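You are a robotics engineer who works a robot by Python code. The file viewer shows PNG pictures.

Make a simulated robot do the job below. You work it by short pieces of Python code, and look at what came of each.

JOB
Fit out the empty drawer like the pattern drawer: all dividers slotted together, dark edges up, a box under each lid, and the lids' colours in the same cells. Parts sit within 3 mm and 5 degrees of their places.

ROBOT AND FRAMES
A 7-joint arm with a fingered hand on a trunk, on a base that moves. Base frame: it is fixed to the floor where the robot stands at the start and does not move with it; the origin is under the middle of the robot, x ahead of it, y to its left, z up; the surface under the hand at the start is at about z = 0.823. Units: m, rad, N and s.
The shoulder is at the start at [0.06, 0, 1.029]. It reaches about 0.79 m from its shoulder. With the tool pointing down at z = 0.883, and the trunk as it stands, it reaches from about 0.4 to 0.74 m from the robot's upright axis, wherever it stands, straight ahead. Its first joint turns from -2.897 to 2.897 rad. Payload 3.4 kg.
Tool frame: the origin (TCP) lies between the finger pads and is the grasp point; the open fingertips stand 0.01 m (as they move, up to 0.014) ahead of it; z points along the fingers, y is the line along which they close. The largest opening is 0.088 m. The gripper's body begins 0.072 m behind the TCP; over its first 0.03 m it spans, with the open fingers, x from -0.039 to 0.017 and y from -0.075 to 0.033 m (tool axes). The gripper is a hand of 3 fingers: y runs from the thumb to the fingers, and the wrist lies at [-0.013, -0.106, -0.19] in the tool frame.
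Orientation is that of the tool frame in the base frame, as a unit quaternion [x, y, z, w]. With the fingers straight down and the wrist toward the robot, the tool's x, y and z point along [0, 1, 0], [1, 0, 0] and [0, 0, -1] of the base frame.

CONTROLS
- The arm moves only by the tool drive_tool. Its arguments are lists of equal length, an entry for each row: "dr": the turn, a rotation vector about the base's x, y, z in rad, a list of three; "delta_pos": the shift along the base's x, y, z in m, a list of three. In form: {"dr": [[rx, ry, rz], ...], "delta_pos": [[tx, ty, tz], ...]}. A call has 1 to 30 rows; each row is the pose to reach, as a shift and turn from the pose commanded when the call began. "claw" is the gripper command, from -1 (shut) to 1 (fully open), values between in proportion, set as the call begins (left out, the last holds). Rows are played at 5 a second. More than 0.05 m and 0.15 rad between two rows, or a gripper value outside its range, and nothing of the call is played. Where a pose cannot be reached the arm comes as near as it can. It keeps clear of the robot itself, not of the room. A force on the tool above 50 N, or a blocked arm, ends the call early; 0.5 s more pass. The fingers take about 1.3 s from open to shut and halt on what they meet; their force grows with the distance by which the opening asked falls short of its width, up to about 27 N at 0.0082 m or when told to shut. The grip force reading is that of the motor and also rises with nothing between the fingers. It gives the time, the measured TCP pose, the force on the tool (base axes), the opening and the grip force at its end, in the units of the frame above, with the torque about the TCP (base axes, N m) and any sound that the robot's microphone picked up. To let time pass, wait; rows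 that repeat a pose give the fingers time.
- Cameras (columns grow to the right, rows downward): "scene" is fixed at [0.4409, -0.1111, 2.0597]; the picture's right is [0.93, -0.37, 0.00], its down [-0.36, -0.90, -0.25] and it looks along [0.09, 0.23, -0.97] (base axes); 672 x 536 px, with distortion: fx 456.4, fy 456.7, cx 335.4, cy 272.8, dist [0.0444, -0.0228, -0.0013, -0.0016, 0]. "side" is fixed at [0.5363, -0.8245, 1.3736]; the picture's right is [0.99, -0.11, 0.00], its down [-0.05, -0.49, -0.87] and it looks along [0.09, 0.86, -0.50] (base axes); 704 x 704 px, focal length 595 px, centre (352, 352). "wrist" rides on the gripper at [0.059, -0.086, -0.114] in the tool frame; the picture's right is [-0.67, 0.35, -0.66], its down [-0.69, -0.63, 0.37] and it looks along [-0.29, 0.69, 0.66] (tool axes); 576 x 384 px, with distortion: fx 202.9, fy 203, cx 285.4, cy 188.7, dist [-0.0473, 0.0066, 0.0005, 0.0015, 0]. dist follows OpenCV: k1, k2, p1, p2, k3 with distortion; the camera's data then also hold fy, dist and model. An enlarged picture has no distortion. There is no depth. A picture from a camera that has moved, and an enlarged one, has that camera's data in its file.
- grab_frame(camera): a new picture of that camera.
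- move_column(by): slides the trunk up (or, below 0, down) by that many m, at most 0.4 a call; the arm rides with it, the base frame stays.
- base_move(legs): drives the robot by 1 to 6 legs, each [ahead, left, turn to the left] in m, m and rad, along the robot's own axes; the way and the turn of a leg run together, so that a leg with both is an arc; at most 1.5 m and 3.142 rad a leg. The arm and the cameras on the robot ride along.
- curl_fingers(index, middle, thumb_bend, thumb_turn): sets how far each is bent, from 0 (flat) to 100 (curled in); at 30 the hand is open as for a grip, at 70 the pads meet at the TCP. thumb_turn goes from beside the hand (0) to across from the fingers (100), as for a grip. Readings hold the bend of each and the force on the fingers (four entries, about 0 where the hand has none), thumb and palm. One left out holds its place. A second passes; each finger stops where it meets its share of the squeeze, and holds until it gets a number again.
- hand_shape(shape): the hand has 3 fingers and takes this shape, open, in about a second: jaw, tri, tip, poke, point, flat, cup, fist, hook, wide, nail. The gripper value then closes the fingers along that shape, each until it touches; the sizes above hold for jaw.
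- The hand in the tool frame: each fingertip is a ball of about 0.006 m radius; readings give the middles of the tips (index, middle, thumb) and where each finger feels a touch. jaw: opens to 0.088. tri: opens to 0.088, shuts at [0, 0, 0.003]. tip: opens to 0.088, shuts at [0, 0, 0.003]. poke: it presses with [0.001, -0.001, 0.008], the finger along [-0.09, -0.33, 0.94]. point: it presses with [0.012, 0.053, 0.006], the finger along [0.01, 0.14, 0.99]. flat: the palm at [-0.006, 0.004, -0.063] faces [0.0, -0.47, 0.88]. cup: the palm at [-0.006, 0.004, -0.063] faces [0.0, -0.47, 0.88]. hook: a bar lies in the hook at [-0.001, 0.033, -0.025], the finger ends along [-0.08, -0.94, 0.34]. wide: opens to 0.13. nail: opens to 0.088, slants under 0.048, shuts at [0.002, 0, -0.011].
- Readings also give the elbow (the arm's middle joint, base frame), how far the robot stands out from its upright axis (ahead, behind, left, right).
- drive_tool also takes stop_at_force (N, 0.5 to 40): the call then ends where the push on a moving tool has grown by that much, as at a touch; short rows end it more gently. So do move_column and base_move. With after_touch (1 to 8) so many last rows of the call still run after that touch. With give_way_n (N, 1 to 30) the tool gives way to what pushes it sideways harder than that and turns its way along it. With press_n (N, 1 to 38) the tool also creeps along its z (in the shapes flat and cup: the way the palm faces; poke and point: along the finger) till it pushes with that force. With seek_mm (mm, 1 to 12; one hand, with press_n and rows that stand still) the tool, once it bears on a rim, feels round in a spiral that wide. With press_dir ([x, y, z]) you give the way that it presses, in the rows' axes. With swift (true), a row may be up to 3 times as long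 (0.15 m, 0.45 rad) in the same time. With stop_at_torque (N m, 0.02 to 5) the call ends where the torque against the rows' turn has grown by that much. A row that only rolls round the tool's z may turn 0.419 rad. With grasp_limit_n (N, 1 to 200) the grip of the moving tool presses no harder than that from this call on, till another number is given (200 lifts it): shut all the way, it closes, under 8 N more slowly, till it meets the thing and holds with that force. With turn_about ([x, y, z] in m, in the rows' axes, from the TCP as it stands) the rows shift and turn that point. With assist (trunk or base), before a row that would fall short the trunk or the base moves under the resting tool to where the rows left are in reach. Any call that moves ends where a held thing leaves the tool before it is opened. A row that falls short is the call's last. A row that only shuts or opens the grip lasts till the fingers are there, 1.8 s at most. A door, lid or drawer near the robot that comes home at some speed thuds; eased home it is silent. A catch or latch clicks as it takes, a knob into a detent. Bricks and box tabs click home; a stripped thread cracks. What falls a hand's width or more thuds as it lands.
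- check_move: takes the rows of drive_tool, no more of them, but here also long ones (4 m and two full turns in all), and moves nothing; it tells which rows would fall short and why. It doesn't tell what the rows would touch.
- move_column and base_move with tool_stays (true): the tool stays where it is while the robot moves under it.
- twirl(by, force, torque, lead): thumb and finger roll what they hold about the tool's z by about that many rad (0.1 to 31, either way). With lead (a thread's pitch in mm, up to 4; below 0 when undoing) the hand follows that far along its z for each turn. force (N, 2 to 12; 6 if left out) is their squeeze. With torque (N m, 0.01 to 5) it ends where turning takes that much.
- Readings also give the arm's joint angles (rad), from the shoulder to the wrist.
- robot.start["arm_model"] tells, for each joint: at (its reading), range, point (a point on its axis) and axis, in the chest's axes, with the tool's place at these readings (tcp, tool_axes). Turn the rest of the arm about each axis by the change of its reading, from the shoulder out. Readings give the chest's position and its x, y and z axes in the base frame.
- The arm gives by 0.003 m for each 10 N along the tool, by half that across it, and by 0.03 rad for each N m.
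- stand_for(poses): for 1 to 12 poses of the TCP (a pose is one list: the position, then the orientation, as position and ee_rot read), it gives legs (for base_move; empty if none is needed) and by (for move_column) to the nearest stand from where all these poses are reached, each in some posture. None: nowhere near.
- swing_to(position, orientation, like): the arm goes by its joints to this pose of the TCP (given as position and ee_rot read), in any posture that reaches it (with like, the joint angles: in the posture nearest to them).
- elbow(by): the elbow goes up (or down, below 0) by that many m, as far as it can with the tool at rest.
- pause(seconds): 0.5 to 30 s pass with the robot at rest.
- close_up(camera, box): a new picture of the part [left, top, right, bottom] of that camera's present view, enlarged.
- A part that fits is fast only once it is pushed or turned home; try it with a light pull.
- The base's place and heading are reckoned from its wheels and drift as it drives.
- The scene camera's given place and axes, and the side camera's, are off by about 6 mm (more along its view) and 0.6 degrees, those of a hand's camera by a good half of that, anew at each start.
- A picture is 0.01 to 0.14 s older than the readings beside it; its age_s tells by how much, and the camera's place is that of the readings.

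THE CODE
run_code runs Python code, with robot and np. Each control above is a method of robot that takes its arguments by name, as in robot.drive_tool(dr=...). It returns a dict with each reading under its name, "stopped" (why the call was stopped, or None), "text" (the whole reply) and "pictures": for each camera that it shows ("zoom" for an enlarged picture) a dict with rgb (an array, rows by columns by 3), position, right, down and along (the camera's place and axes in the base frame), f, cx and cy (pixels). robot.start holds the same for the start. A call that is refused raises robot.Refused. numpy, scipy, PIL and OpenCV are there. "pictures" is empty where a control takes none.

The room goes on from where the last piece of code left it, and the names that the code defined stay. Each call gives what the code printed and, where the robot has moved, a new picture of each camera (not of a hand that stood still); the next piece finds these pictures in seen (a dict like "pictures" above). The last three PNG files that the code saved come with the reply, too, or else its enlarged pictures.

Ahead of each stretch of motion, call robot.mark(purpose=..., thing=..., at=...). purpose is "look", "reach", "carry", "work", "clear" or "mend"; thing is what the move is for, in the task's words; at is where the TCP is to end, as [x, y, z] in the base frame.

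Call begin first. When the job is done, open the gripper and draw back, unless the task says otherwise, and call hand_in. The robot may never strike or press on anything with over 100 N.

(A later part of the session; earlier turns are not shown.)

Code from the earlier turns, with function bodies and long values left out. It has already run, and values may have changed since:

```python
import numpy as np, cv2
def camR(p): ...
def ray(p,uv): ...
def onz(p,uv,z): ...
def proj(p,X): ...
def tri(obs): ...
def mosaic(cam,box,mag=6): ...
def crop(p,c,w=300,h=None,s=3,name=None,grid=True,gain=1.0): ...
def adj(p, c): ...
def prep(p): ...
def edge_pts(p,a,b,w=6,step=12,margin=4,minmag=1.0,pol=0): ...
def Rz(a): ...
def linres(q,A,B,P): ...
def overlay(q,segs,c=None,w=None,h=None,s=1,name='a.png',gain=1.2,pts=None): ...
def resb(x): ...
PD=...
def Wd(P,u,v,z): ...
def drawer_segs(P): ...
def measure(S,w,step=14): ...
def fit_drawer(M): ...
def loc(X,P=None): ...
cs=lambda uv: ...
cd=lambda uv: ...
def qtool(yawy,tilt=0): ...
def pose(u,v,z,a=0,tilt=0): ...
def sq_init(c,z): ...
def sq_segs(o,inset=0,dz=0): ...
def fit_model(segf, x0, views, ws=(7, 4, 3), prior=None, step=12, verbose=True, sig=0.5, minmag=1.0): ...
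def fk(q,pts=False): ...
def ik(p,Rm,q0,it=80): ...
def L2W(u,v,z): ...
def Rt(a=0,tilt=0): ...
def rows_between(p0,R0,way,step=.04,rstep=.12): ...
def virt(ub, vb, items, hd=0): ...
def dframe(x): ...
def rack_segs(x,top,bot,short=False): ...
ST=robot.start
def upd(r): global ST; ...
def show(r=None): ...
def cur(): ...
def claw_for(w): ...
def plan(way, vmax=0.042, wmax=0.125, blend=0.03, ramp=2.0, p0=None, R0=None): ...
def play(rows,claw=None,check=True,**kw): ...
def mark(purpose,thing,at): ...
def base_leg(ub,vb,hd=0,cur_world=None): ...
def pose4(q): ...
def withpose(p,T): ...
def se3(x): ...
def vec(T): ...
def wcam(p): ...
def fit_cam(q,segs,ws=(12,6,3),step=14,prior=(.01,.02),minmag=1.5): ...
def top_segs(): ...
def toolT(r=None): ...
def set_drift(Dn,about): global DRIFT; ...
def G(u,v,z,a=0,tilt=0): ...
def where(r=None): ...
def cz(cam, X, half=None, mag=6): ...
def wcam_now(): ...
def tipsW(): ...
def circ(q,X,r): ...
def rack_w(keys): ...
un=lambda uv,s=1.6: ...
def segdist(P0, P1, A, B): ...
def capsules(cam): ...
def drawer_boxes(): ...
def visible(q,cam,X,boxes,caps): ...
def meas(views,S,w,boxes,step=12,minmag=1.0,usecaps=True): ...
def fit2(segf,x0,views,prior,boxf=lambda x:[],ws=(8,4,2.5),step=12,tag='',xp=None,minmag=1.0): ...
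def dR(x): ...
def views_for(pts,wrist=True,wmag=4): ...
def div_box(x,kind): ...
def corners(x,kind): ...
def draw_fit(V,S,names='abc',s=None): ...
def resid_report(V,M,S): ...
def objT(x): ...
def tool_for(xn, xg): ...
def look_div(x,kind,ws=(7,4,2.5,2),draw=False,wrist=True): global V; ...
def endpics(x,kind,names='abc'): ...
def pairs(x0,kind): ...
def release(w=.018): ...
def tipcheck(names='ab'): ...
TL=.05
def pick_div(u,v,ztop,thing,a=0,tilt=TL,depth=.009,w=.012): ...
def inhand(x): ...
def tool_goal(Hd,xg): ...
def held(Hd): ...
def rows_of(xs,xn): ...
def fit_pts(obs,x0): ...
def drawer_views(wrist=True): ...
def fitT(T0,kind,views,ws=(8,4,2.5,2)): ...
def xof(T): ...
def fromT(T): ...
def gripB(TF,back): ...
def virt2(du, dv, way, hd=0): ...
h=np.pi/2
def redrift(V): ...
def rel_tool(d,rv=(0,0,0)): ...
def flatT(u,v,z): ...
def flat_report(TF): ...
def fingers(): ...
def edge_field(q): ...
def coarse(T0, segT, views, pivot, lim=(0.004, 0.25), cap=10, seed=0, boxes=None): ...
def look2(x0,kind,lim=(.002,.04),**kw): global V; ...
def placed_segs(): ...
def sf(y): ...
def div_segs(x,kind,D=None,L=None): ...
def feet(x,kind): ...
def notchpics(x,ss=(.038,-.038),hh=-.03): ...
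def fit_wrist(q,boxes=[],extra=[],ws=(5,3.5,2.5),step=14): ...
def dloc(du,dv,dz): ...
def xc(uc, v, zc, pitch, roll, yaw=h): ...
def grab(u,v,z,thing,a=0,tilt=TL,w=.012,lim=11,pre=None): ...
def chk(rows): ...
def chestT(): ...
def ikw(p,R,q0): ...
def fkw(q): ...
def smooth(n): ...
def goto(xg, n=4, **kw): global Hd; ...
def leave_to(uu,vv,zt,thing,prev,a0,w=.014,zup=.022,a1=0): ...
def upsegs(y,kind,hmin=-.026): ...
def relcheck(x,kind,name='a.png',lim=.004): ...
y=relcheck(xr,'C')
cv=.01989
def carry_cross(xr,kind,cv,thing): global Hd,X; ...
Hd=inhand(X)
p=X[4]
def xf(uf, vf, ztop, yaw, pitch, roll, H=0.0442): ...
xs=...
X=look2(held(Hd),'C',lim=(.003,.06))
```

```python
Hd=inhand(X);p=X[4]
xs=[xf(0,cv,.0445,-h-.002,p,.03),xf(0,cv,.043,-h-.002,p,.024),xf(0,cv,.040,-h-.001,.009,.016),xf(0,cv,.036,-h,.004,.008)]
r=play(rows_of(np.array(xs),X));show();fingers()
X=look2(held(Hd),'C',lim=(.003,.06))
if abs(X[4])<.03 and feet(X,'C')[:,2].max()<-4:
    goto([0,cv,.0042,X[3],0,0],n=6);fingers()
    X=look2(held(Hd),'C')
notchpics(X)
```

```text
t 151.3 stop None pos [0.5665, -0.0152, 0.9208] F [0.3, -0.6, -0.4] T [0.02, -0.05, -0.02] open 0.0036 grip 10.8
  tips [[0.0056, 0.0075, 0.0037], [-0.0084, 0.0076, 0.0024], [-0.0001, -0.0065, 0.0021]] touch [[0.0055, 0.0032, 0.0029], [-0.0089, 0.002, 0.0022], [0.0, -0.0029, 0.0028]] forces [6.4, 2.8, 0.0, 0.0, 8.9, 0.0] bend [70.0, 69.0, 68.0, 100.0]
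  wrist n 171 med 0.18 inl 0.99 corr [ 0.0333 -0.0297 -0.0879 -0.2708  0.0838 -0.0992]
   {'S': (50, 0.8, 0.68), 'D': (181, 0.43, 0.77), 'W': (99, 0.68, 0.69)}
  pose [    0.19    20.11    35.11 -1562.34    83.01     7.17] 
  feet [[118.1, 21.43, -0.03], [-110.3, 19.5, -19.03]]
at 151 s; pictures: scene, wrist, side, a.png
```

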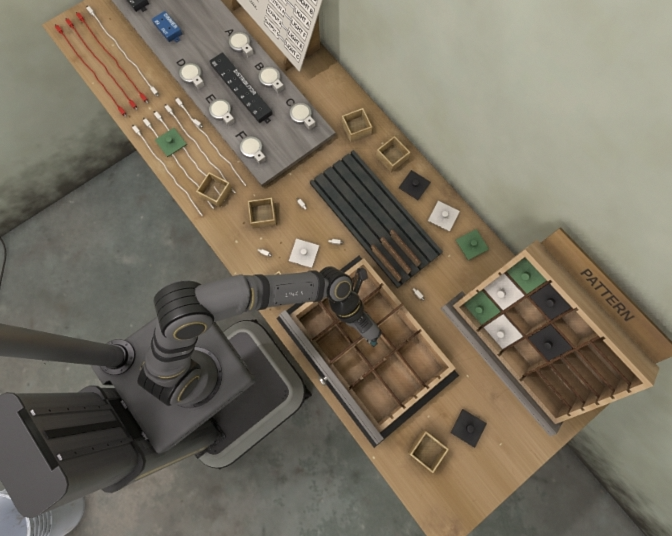

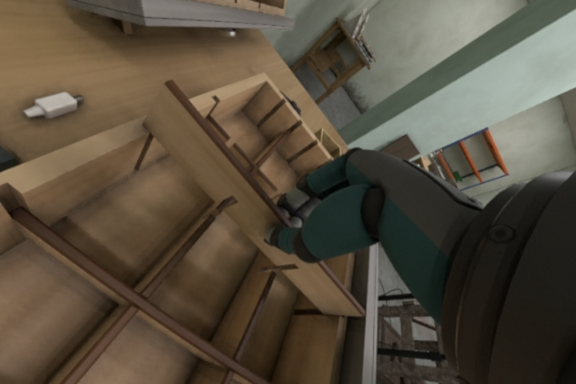

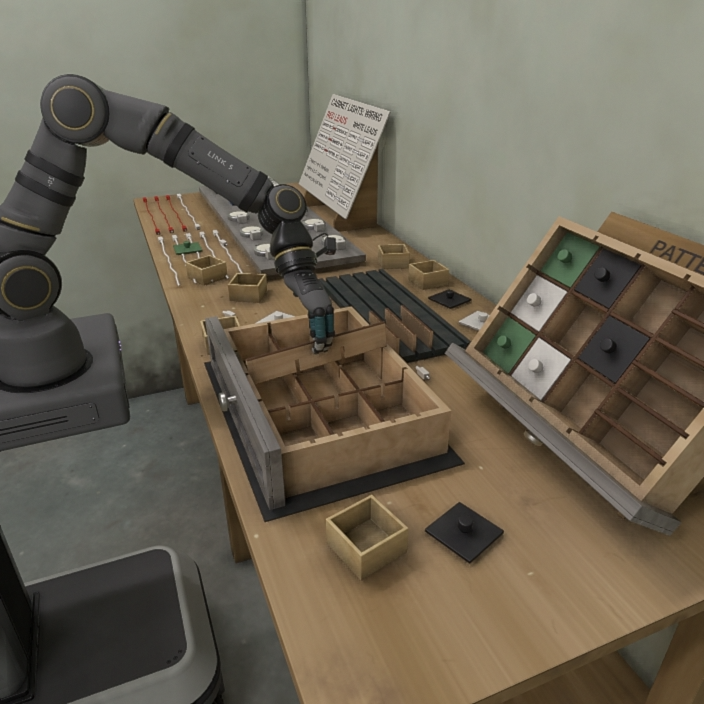

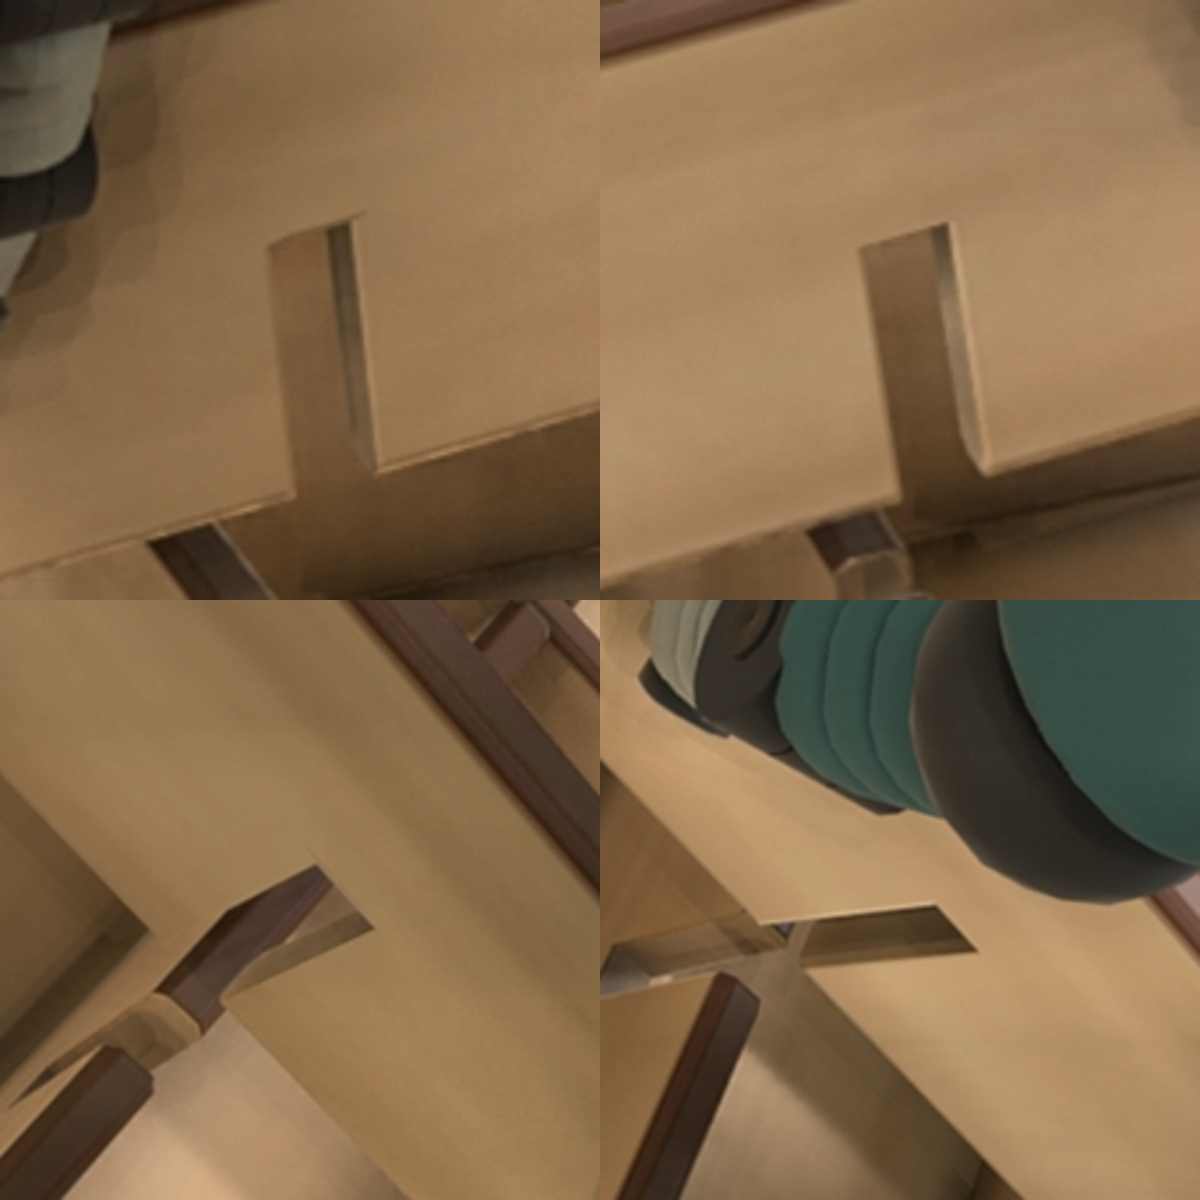

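```python
X=look2(X,'C');Hd=inhand(X);p=X[4]
mark('mend','cross divider',cur()[0]+dloc(-.003,-.001,.001)[:3])
xs=[xf(.0028,cv+.0004,X[2]+.0012,X[3]-.003,p,X[5]),xf(.0012,cv,X[2]+.0014,-h-.003,p,X[5]),xf(.001,cv-.0002,X[2]+.0012,-h-.004,p,X[5])]
r=play(rows_of(np.array(xs),X));show();fingers()
X=look2(held(Hd),'C',lim=(.003,.05));endpics(X,'C')
```

```text
wrist n 169 med 0.16 inl 0.99 corr [ 0.4103 -0.1637  0.05    0.1816  1.4006 -0.6256]
   {'S': (64, 1.44, 0.03), 'D': (190, 0.6, 0.82), 'W': (174, 0.3, 0.93)}
  pose [   -0.11    20.47    34.97 -1568.47    85.33   -20.14] 
  feet [[117.89, 19.85, 0.11], [-110.47, 19.32, -19.43]]
t 152.3 stop None pos [0.5635, -0.0158, 0.9216] F [-0.9, -0.4, -1.4] T [-0.02, -0.03, -0.02] open 0.0036 grip 11.8
  tips [[0.0056, 0.0075, 0.0037], [-0.0084, 0.0076, 0.0024], [-0.0001, -0.0065, 0.0021]] touch [[0.0068, 0.0028, 0.0033], [-0.0081, 0.0033, 0.0026], [-0.0002, -0.0031, 0.0014]] forces [5.7, 3.1, 0.1, 0.1, 8.9, 0.0] bend [70.0, 69.0, 68.0, 100.0]
  wrist n 167 med 0.17 inl 1.0 corr [ 0.2354  0.0583 -0.3672 -1.0539  0.0489 -0.9015]
   {'S': (49, 1.26, 0.45), 'D': (195, 0.5, 0.82), 'W': (179, 0.37, 0.9)}
  pose [   -2.95    20.86    35.99 -1552.56    83.36     0.25] 
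  feet [[114.97, 23.02, 0.89], [-113.4, 18.85, -18.2]]
at 152 s; pictures: scene, wrist, side, a.png
```

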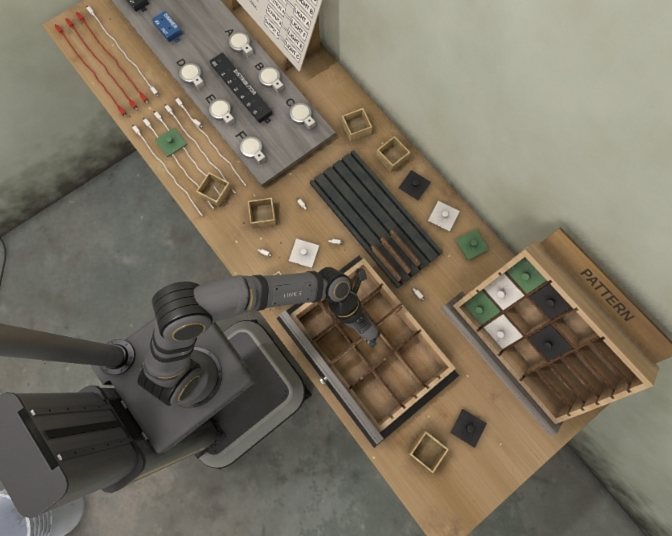

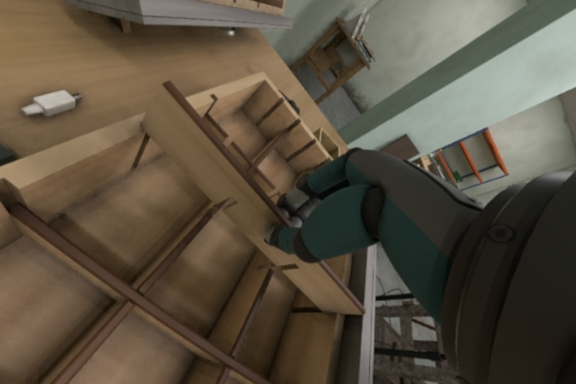

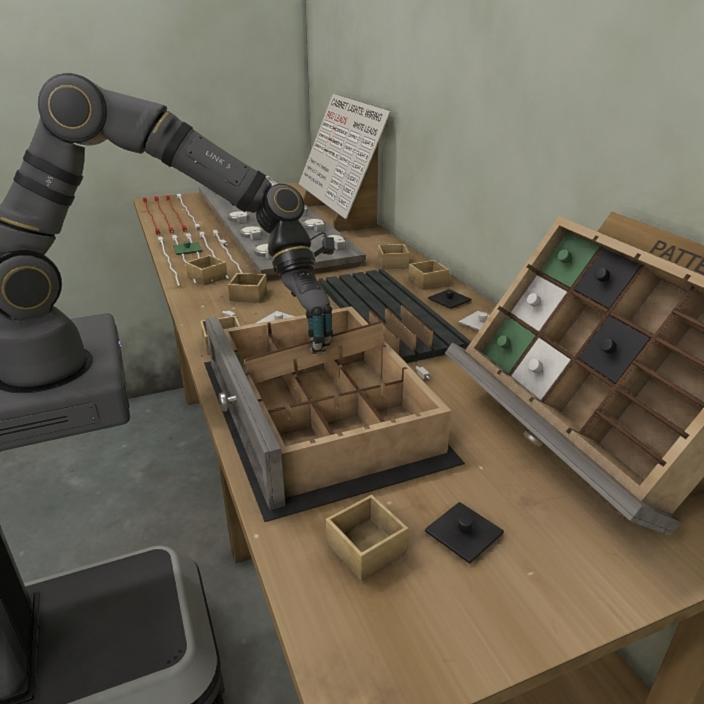

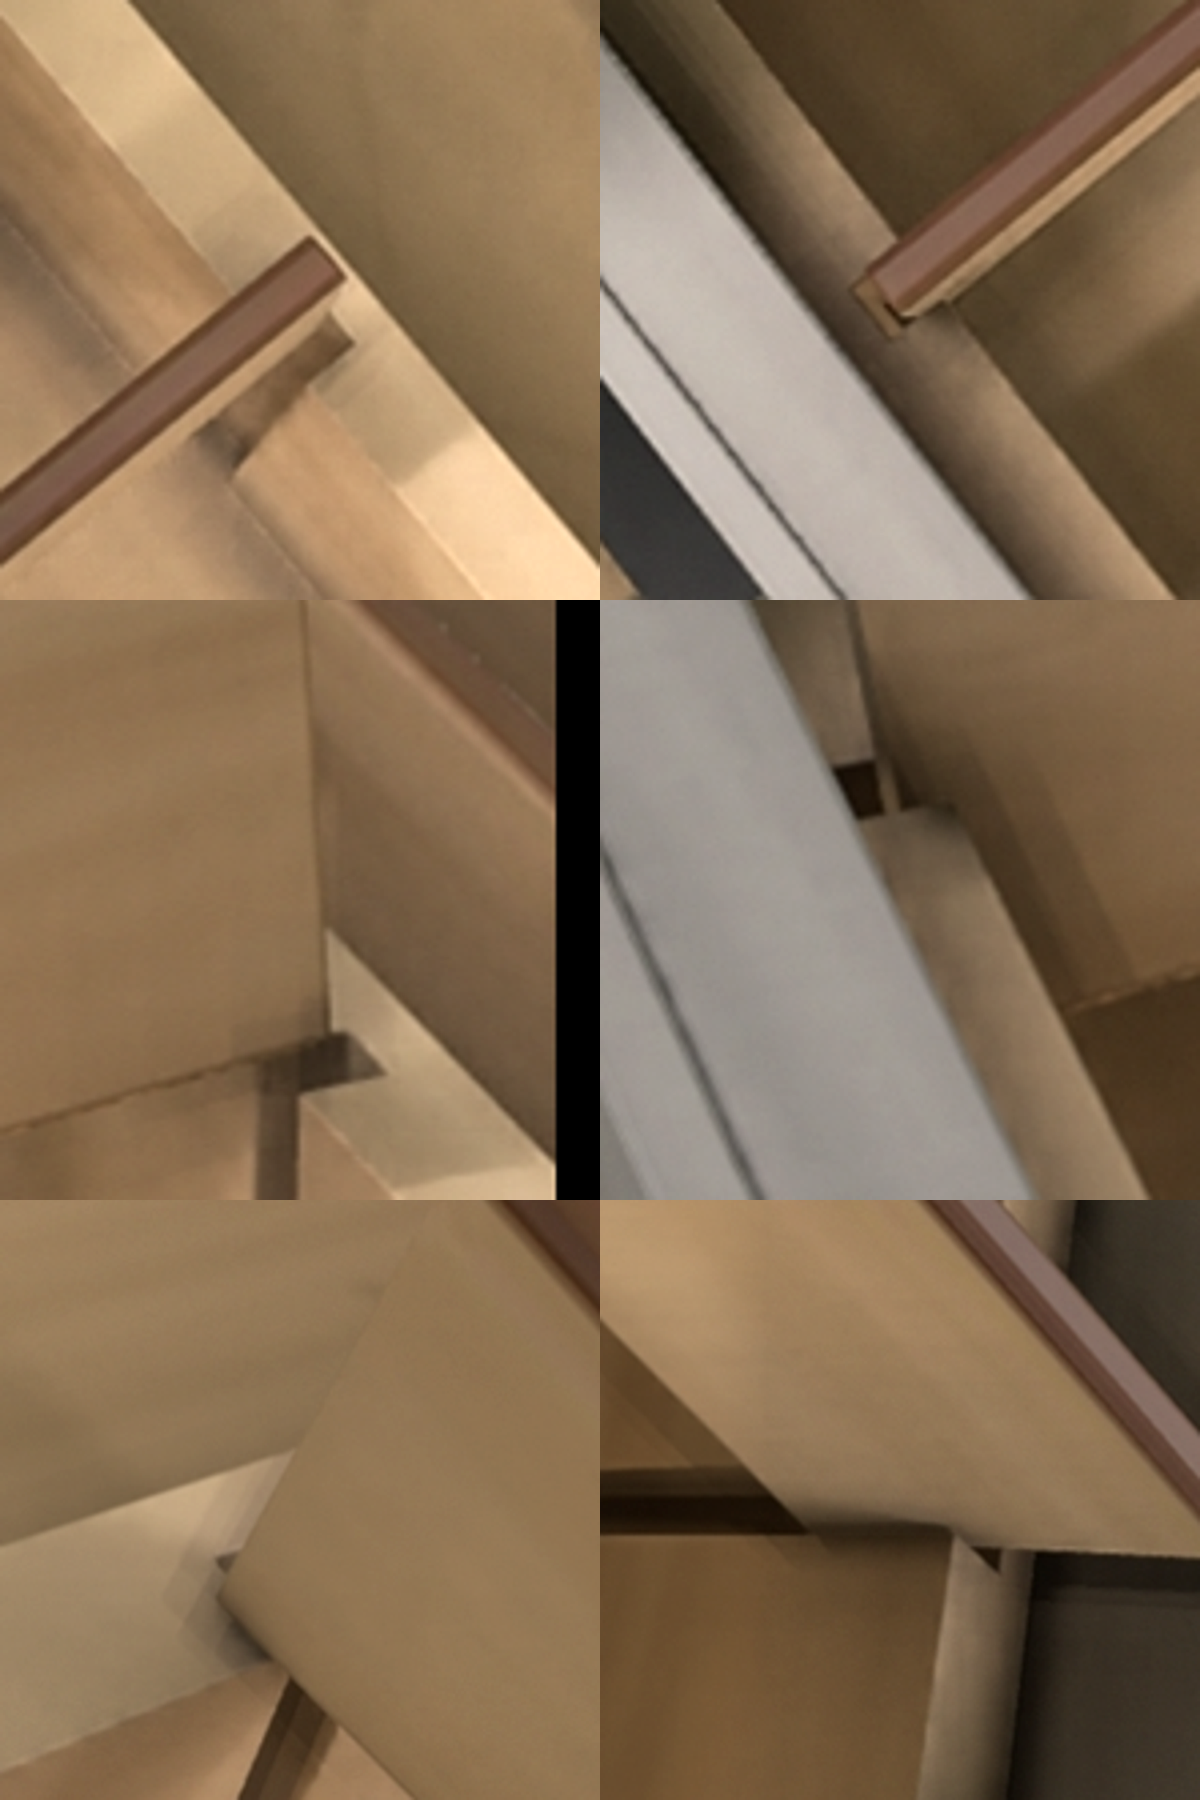

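```python
Hd=inhand(X);p=X[4]
xs=[xf(.0008,cv+.0004,X[2]+.0002,X[3]-.009,p,X[5]),xf(.0008,cv-.0001,X[2]+.0002,-h,p,X[5])]
r=play(rows_of(np.array(xs),X));show();fingers()
X=look2(held(Hd),'C',lim=(.003,.03));endpics(X,'C')
```

```text
t 152.8 stop None pos [0.5641, -0.0168, 0.9232] F [0.2, 0.5, 0.2] T [0.0, -0.01, 0.02] open 0.0036 grip 11.0
  tips [[0.0063, 0.0061, 0.0034], [-0.0084, 0.0076, 0.0024], [-0.0001, -0.0065, 0.0021]] touch [[0.0065, 0.0023, 0.0035], [-0.009, 0.0033, 0.0034], [0.0001, -0.0032, 0.0018]] forces [5.7, 3.1, 0.0, 0.1, 8.9, 0.0] bend [70.0, 69.0, 68.0, 100.0]
  wrist n 177 med 0.2 inl 0.99 corr [ 0.417  -0.1212 -0.4187 -0.9492  0.7428 -0.7234]
   {'S': (59, 0.57, 1.0), 'D': (179, 0.52, 0.69), 'W': (184, 0.23, 0.92)}
  pose [   -3.03    20.47    35.8  -1562.1     85.42    -3.35] 
  feet [[114.97, 21.35, 0.94], [-113.39, 19.36, -18.61]]
at 153 s; pictures: scene, wrist, side, a.png
```

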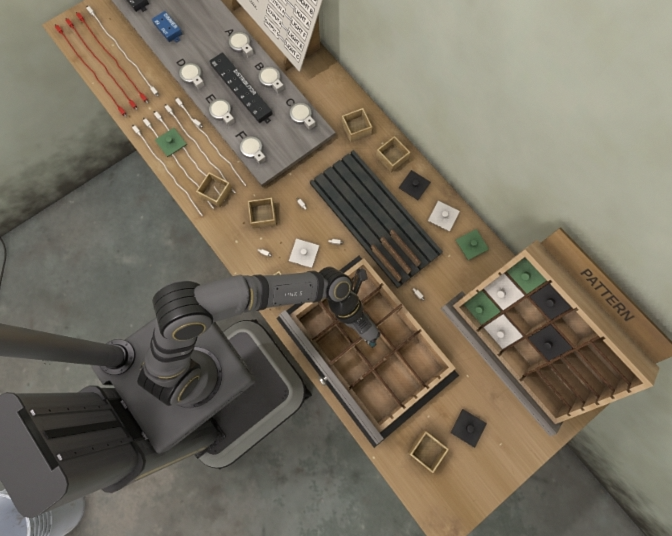

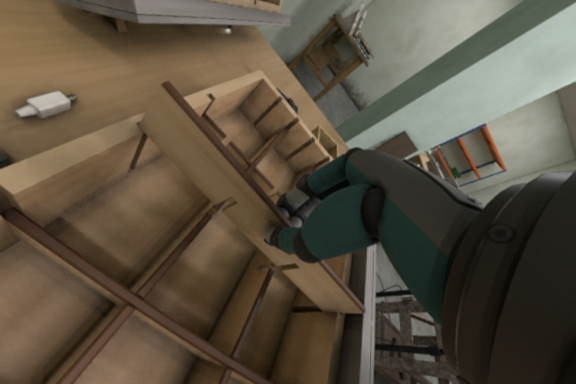

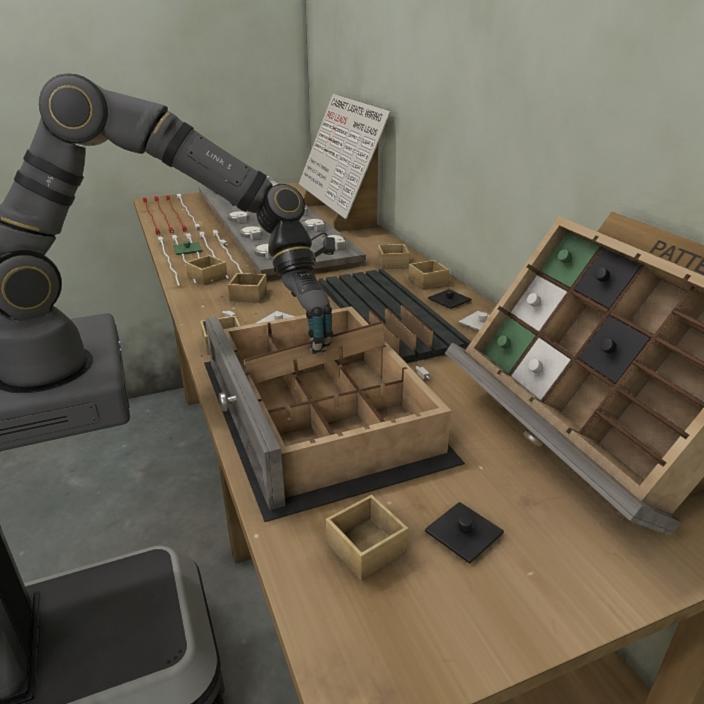

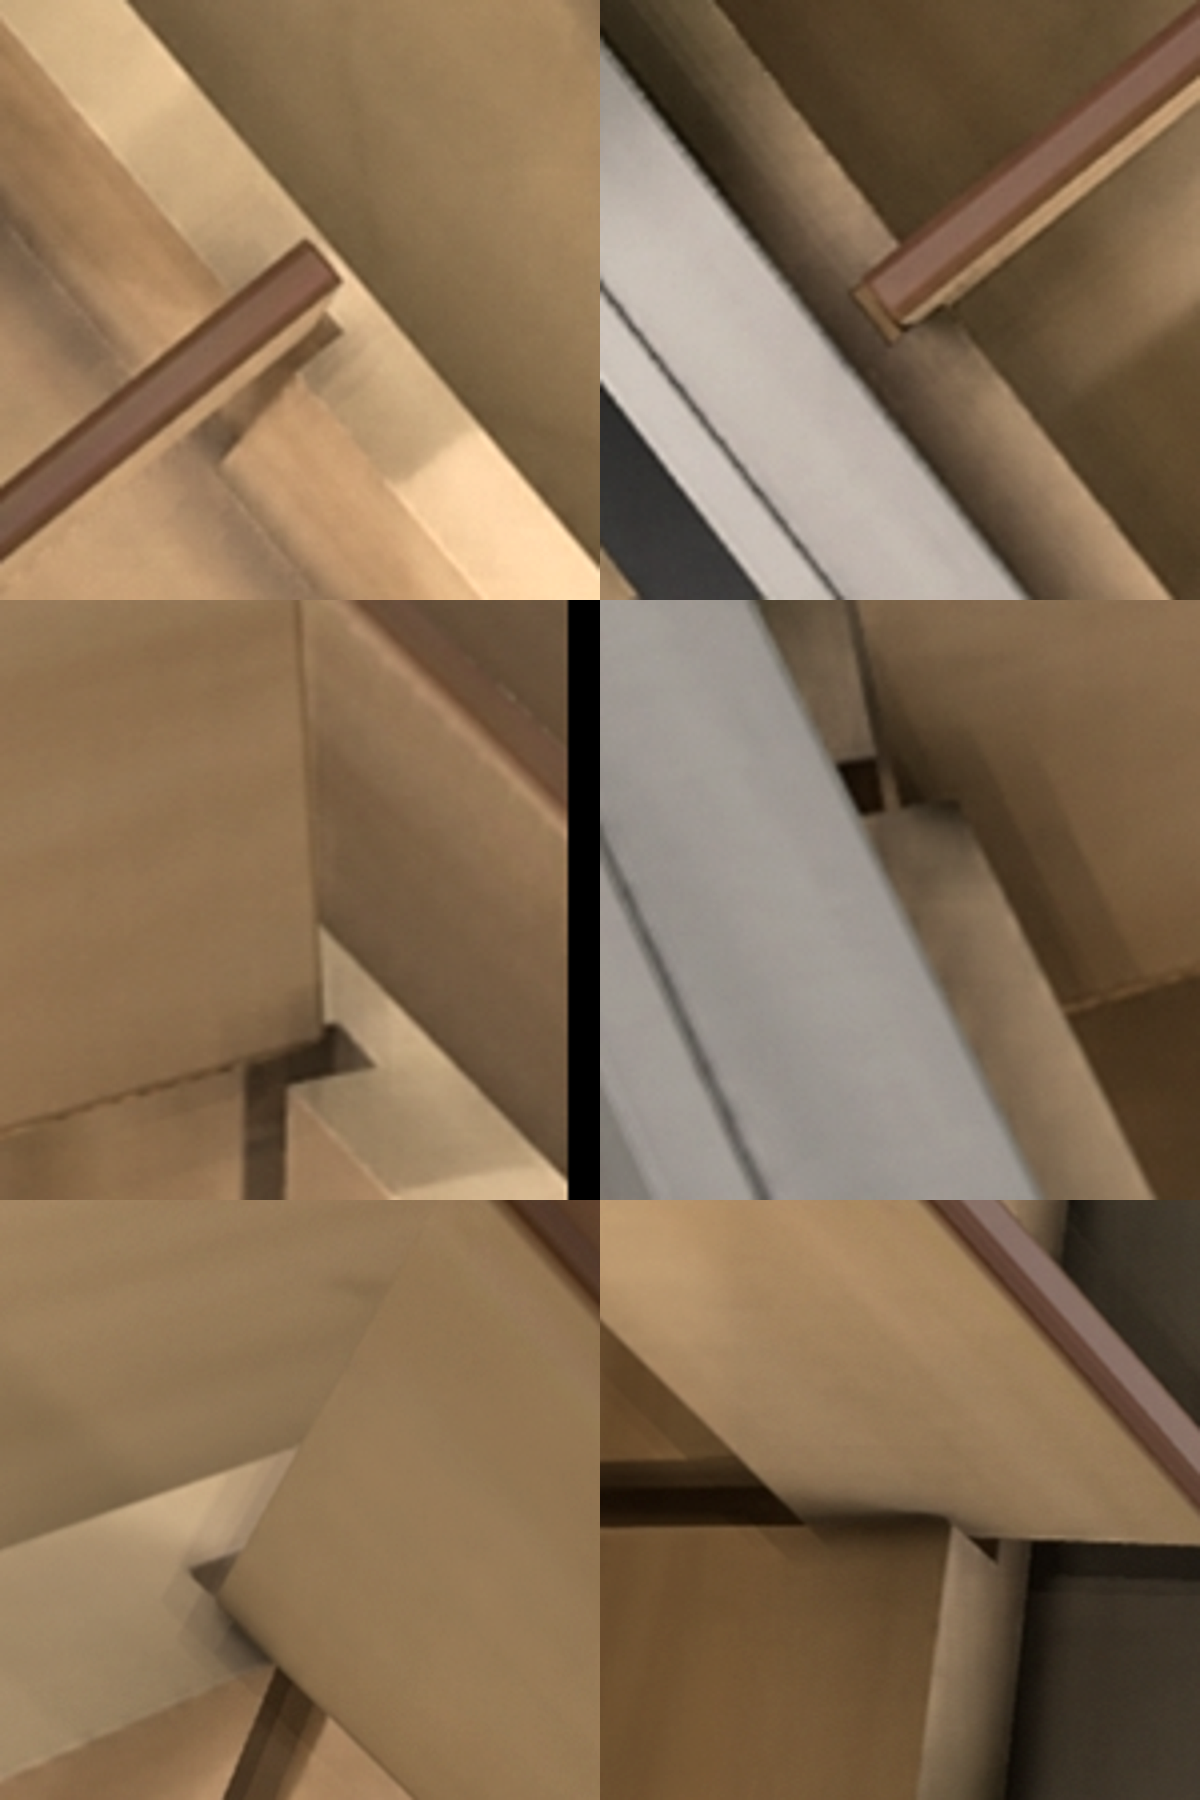

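```python
Hd=inhand(X);p=X[4]
xs=[xf(.0008,cv-.0003,X[2],X[3]-.006,p,X[5]),xf(.0008,cv-.0004,X[2],X[3]-.009,p,X[5]),xf(.0008,cv-.0004,X[2]-.0015,X[3]-.009,p,X[5]),xf(.0008,cv-.0004,X[2]-.003,X[3]-.009,p,X[5])]
r=play(rows_of(np.array(xs),X));show();fingers()
X=look2(held(Hd),'C',lim=(.003,.03));endpics(X,'C')
```

```text
t 154.0 stop None pos [0.5656, -0.0166, 0.9196] F [-1.0, 0.8, -0.2] T [0.03, 0.0, 0.01] open 0.0022 grip 11.1
  tips [[0.0052, 0.007, 0.004], [-0.0084, 0.0076, 0.0024], [-0.0001, -0.0065, 0.0021]] touch [[0.0057, 0.0038, 0.0028], [-0.0088, 0.0033, 0.0029], [0.0, -0.003, 0.0033]] forces [5.5, 3.4, 0.0, 0.1, 9.3, 0.1] bend [70.0, 69.0, 69.0, 100.0]
  wrist n 178 med 0.16 inl 1.0 corr [-0.2159 -0.2151  0.1845  1.1609 -1.0671  0.1219]
   {'S': (65, 0.51, 0.83), 'D': (103, 0.55, 0.74), 'W': (171, 0.25, 0.92)}
  pose [   -1.92    18.45    32.9  -1562.55    44.25    10.03] 
  feet [[114.54, 19.86, -6.78], [-114.43, 17.97, -16.92]]
at 154 s; pictures: scene, wrist, side, a.png
```

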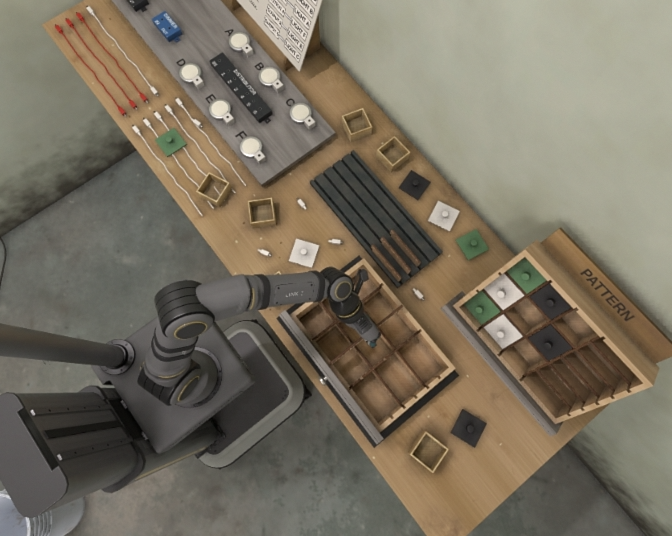

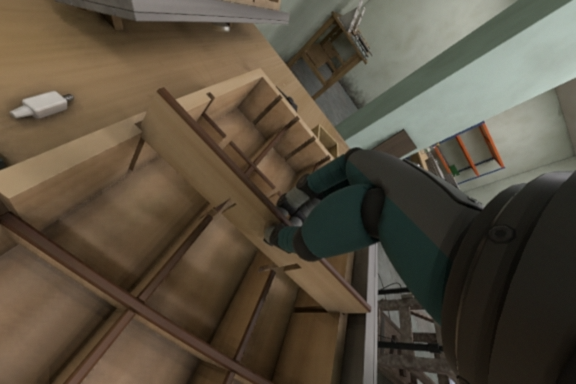

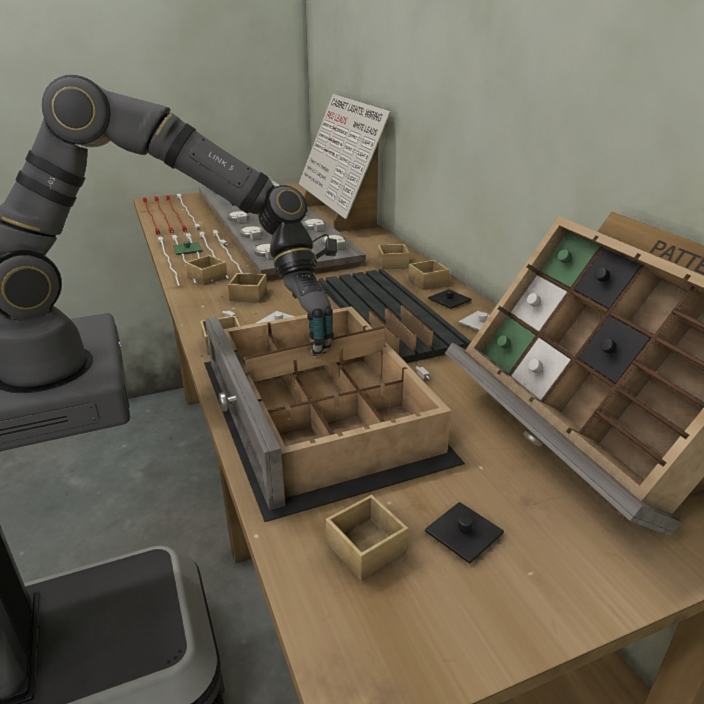

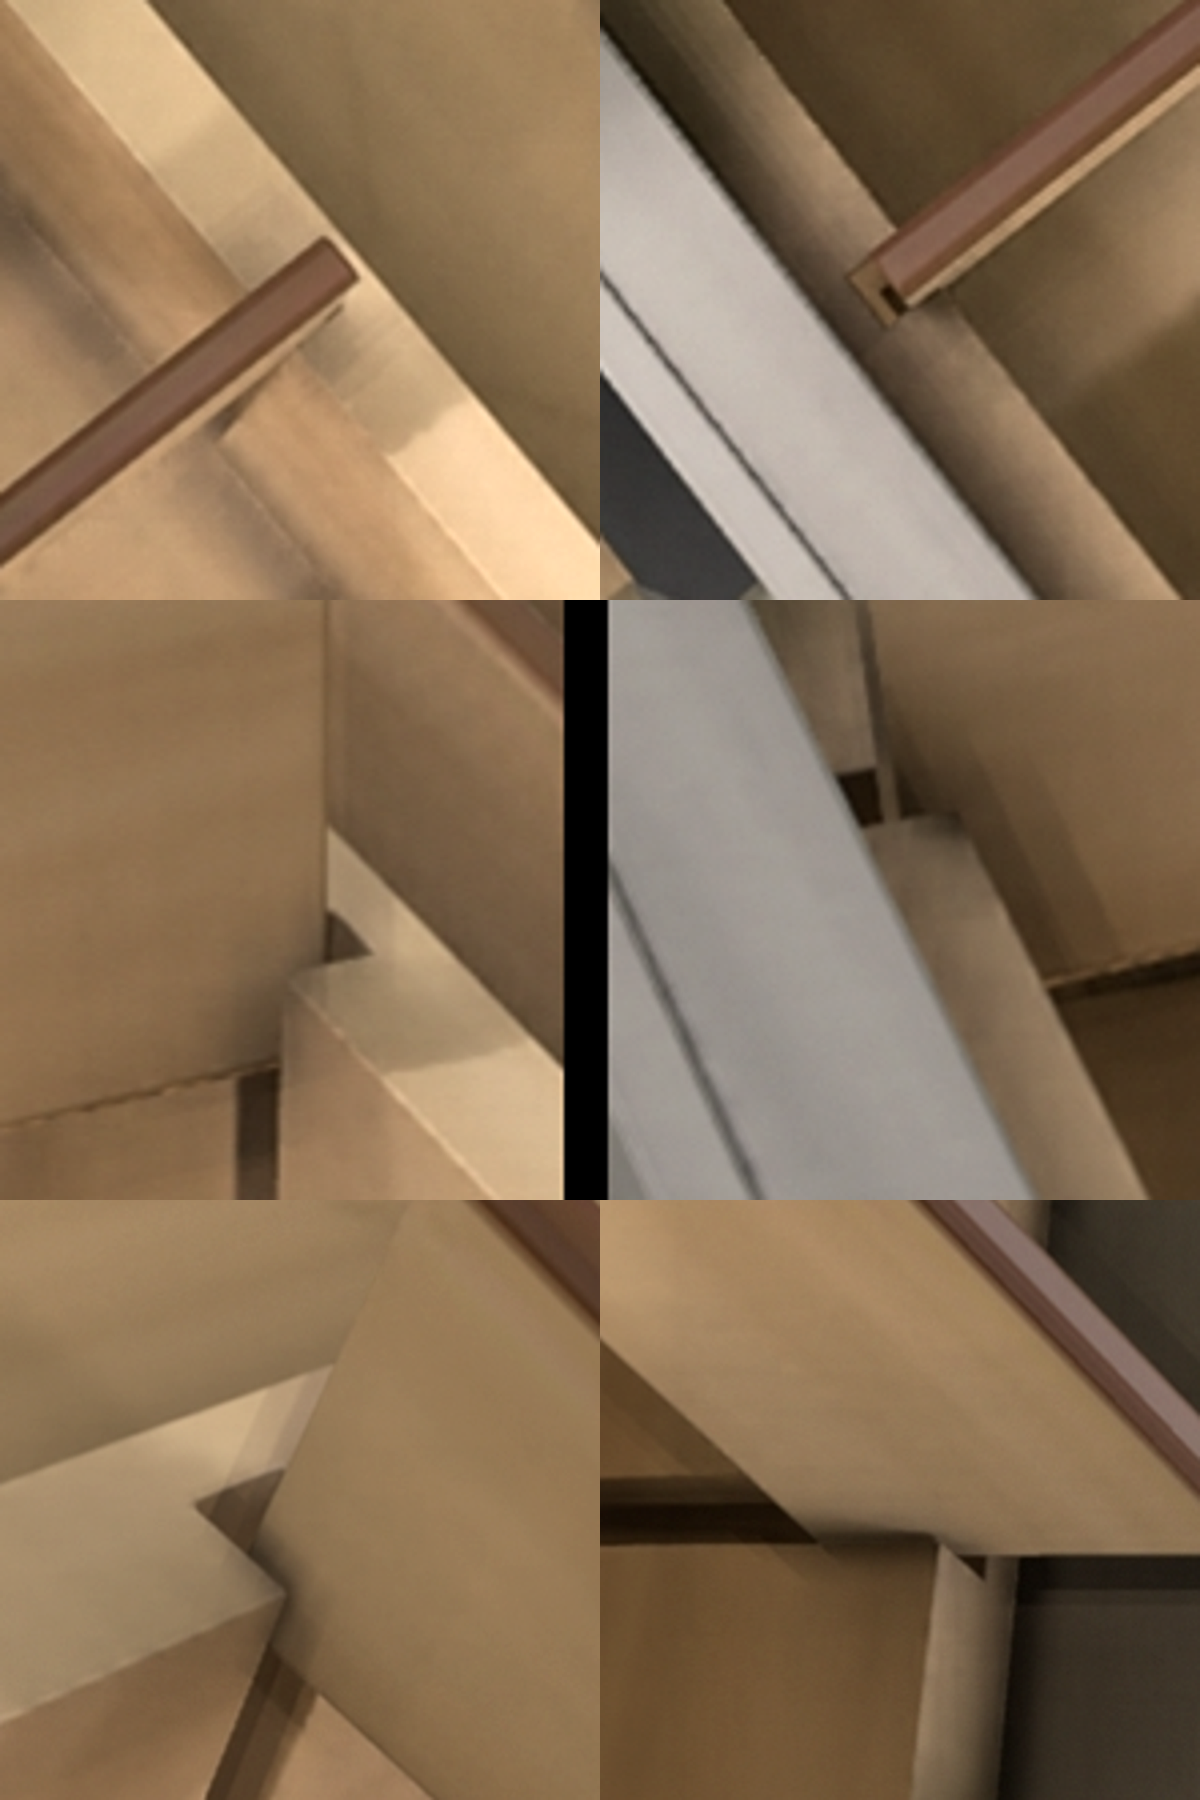

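```python
mark('carry','cross divider',cur()[0]+[0,0,-.054])
X=look2(np.array([-.0018,.0198,.0328,-h,.044,0]),'C',lim=(.001,.008))
Hd=inhand(X);X1=X.copy()
xs=[[-.0008,cv,.029,X[3],.02,X[5]],[0,cv,.022,X[3],.003,X[5]],[0,cv,.014,X[3],0,X[5]],[0,cv,.008,X[3],0,X[5]],[0,cv,.0048,X[3],0,X[5]]]
r=play(rows_of(np.array(xs),X));show();fingers()
X=look2(held(Hd),'C');notchpics(X)
```

```text
wrist n 180 med 0.17 inl 1.0 corr [-0.15   -0.0155 -0.0078  0.2064 -0.8746 -0.1661]
   {'S': (57, 1.37, 0.04), 'D': (189, 0.53, 0.87), 'W': (176, 0.32, 0.97)}
  pose [   -1.46    18.72    33.46 -1570.05    32.3     13.52] 
  feet [[114.53, 19.41, -7.61], [-114.55, 19.24, -15.01]]
t 155.3 stop None pos [0.5658, -0.0159, 0.8914] F [0.1, -0.3, -0.6] T [-0.01, -0.03, 0.0] open 0.0017 grip 11.1
  tips [[0.0052, 0.007, 0.004], [-0.01, 0.0071, 0.0043], [0.001, -0.0072, 0.0019]] touch [[0.0058, 0.0032, 0.0022], [-0.0098, 0.0029, 0.0025], [0.0004, -0.0032, 0.003]] forces [5.8, 3.6, 0.0, 0.0, 9.3, 0.0] bend [70.0, 69.0, 69.0, 100.0]
  wrist n 213 med 0.11 inl 0.95 corr [ 0.1225 -0.1433 -0.1048 -0.0039 -0.5072 -0.5808]
   {'S': (58, 0.9, 0.55), 'D': (151, 0.65, 0.77), 'W': (154, 0.19, 0.97)}
  pose [   -0.75    19.94     4.78 -1568.39    15.01   -15.49] 
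  feet [[114.51, 19.52, -38.29], [-114.66, 18.97, -41.73]]
at 155 s; pictures: scene, wrist, side, a.png
```

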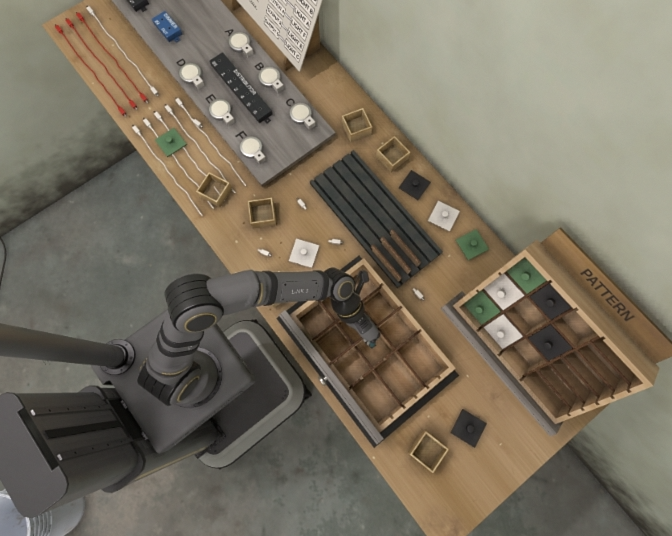

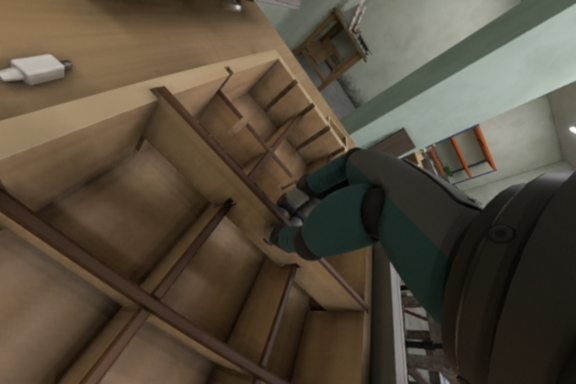

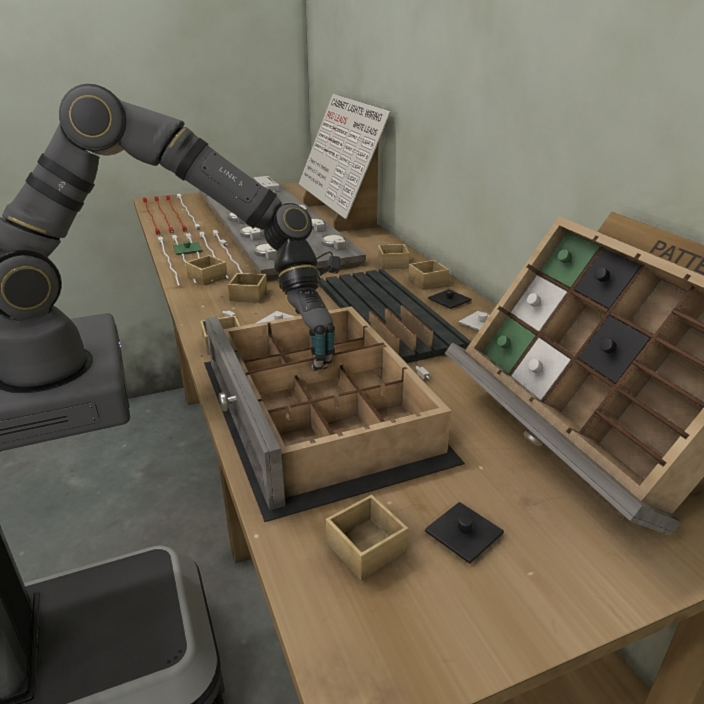

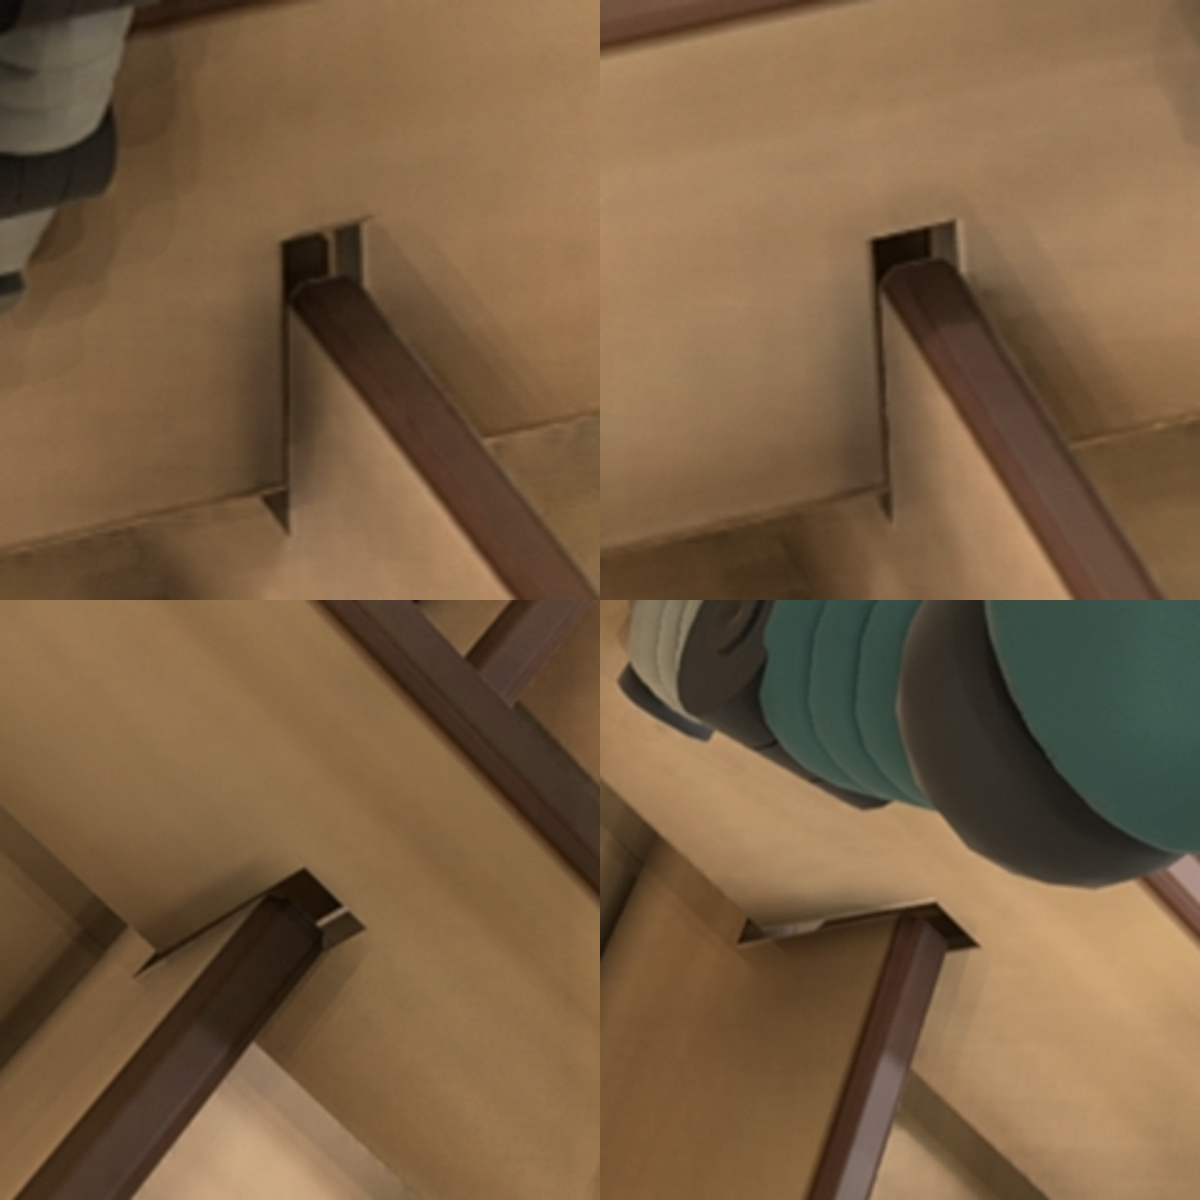

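```python
Hd=inhand(X)
rows=[dloc(.0001,.0006,-.001),dloc(.0001,.0007,-.0025),dloc(.0001,.0007,-.004),dloc(.0001,.0007,-.006),dloc(.0001,.0007,-.008)]
r=play(rows,stop_at_force=4);show();fingers()
X=look2(held(Hd),'C',lim=(.003,.06));notchpics(X)
```

```text
t 156.7 stop None pos [0.5654, -0.0152, 0.8841] F [-0.2, -1.6, 0.2] T [0.02, 0.0, 0.04] open 0.0016 grip 10.8
  tips [[0.0052, 0.007, 0.004], [-0.01, 0.0071, 0.0043], [0.001, -0.0072, 0.0019]] touch [[0.0058, 0.0027, 0.0025], [-0.0086, 0.003, 0.0035], [0.001, -0.0031, 0.0024]] forces [6.3, 3.9, 0.1, 0.1, 9.0, 0.1] bend [70.0, 69.0, 69.0, 100.0]
  wrist n 213 med 0.14 inl 0.95 corr [ 0.4203  0.0381 -0.4068 -1.2704  0.429  -1.3624]
   {'S': (61, 0.29, 0.98), 'D': (141, 0.72, 0.7), 'W': (147, 0.26, 0.98)}
  pose [   -0.84    20.27    -3.51 -1570.66    12.43    -4.83] 
  feet [[114.31, 20.06, -46.88], [-114.87, 20.03, -49.73]]
at 157 s; pictures: scene, wrist, side, a.png
```

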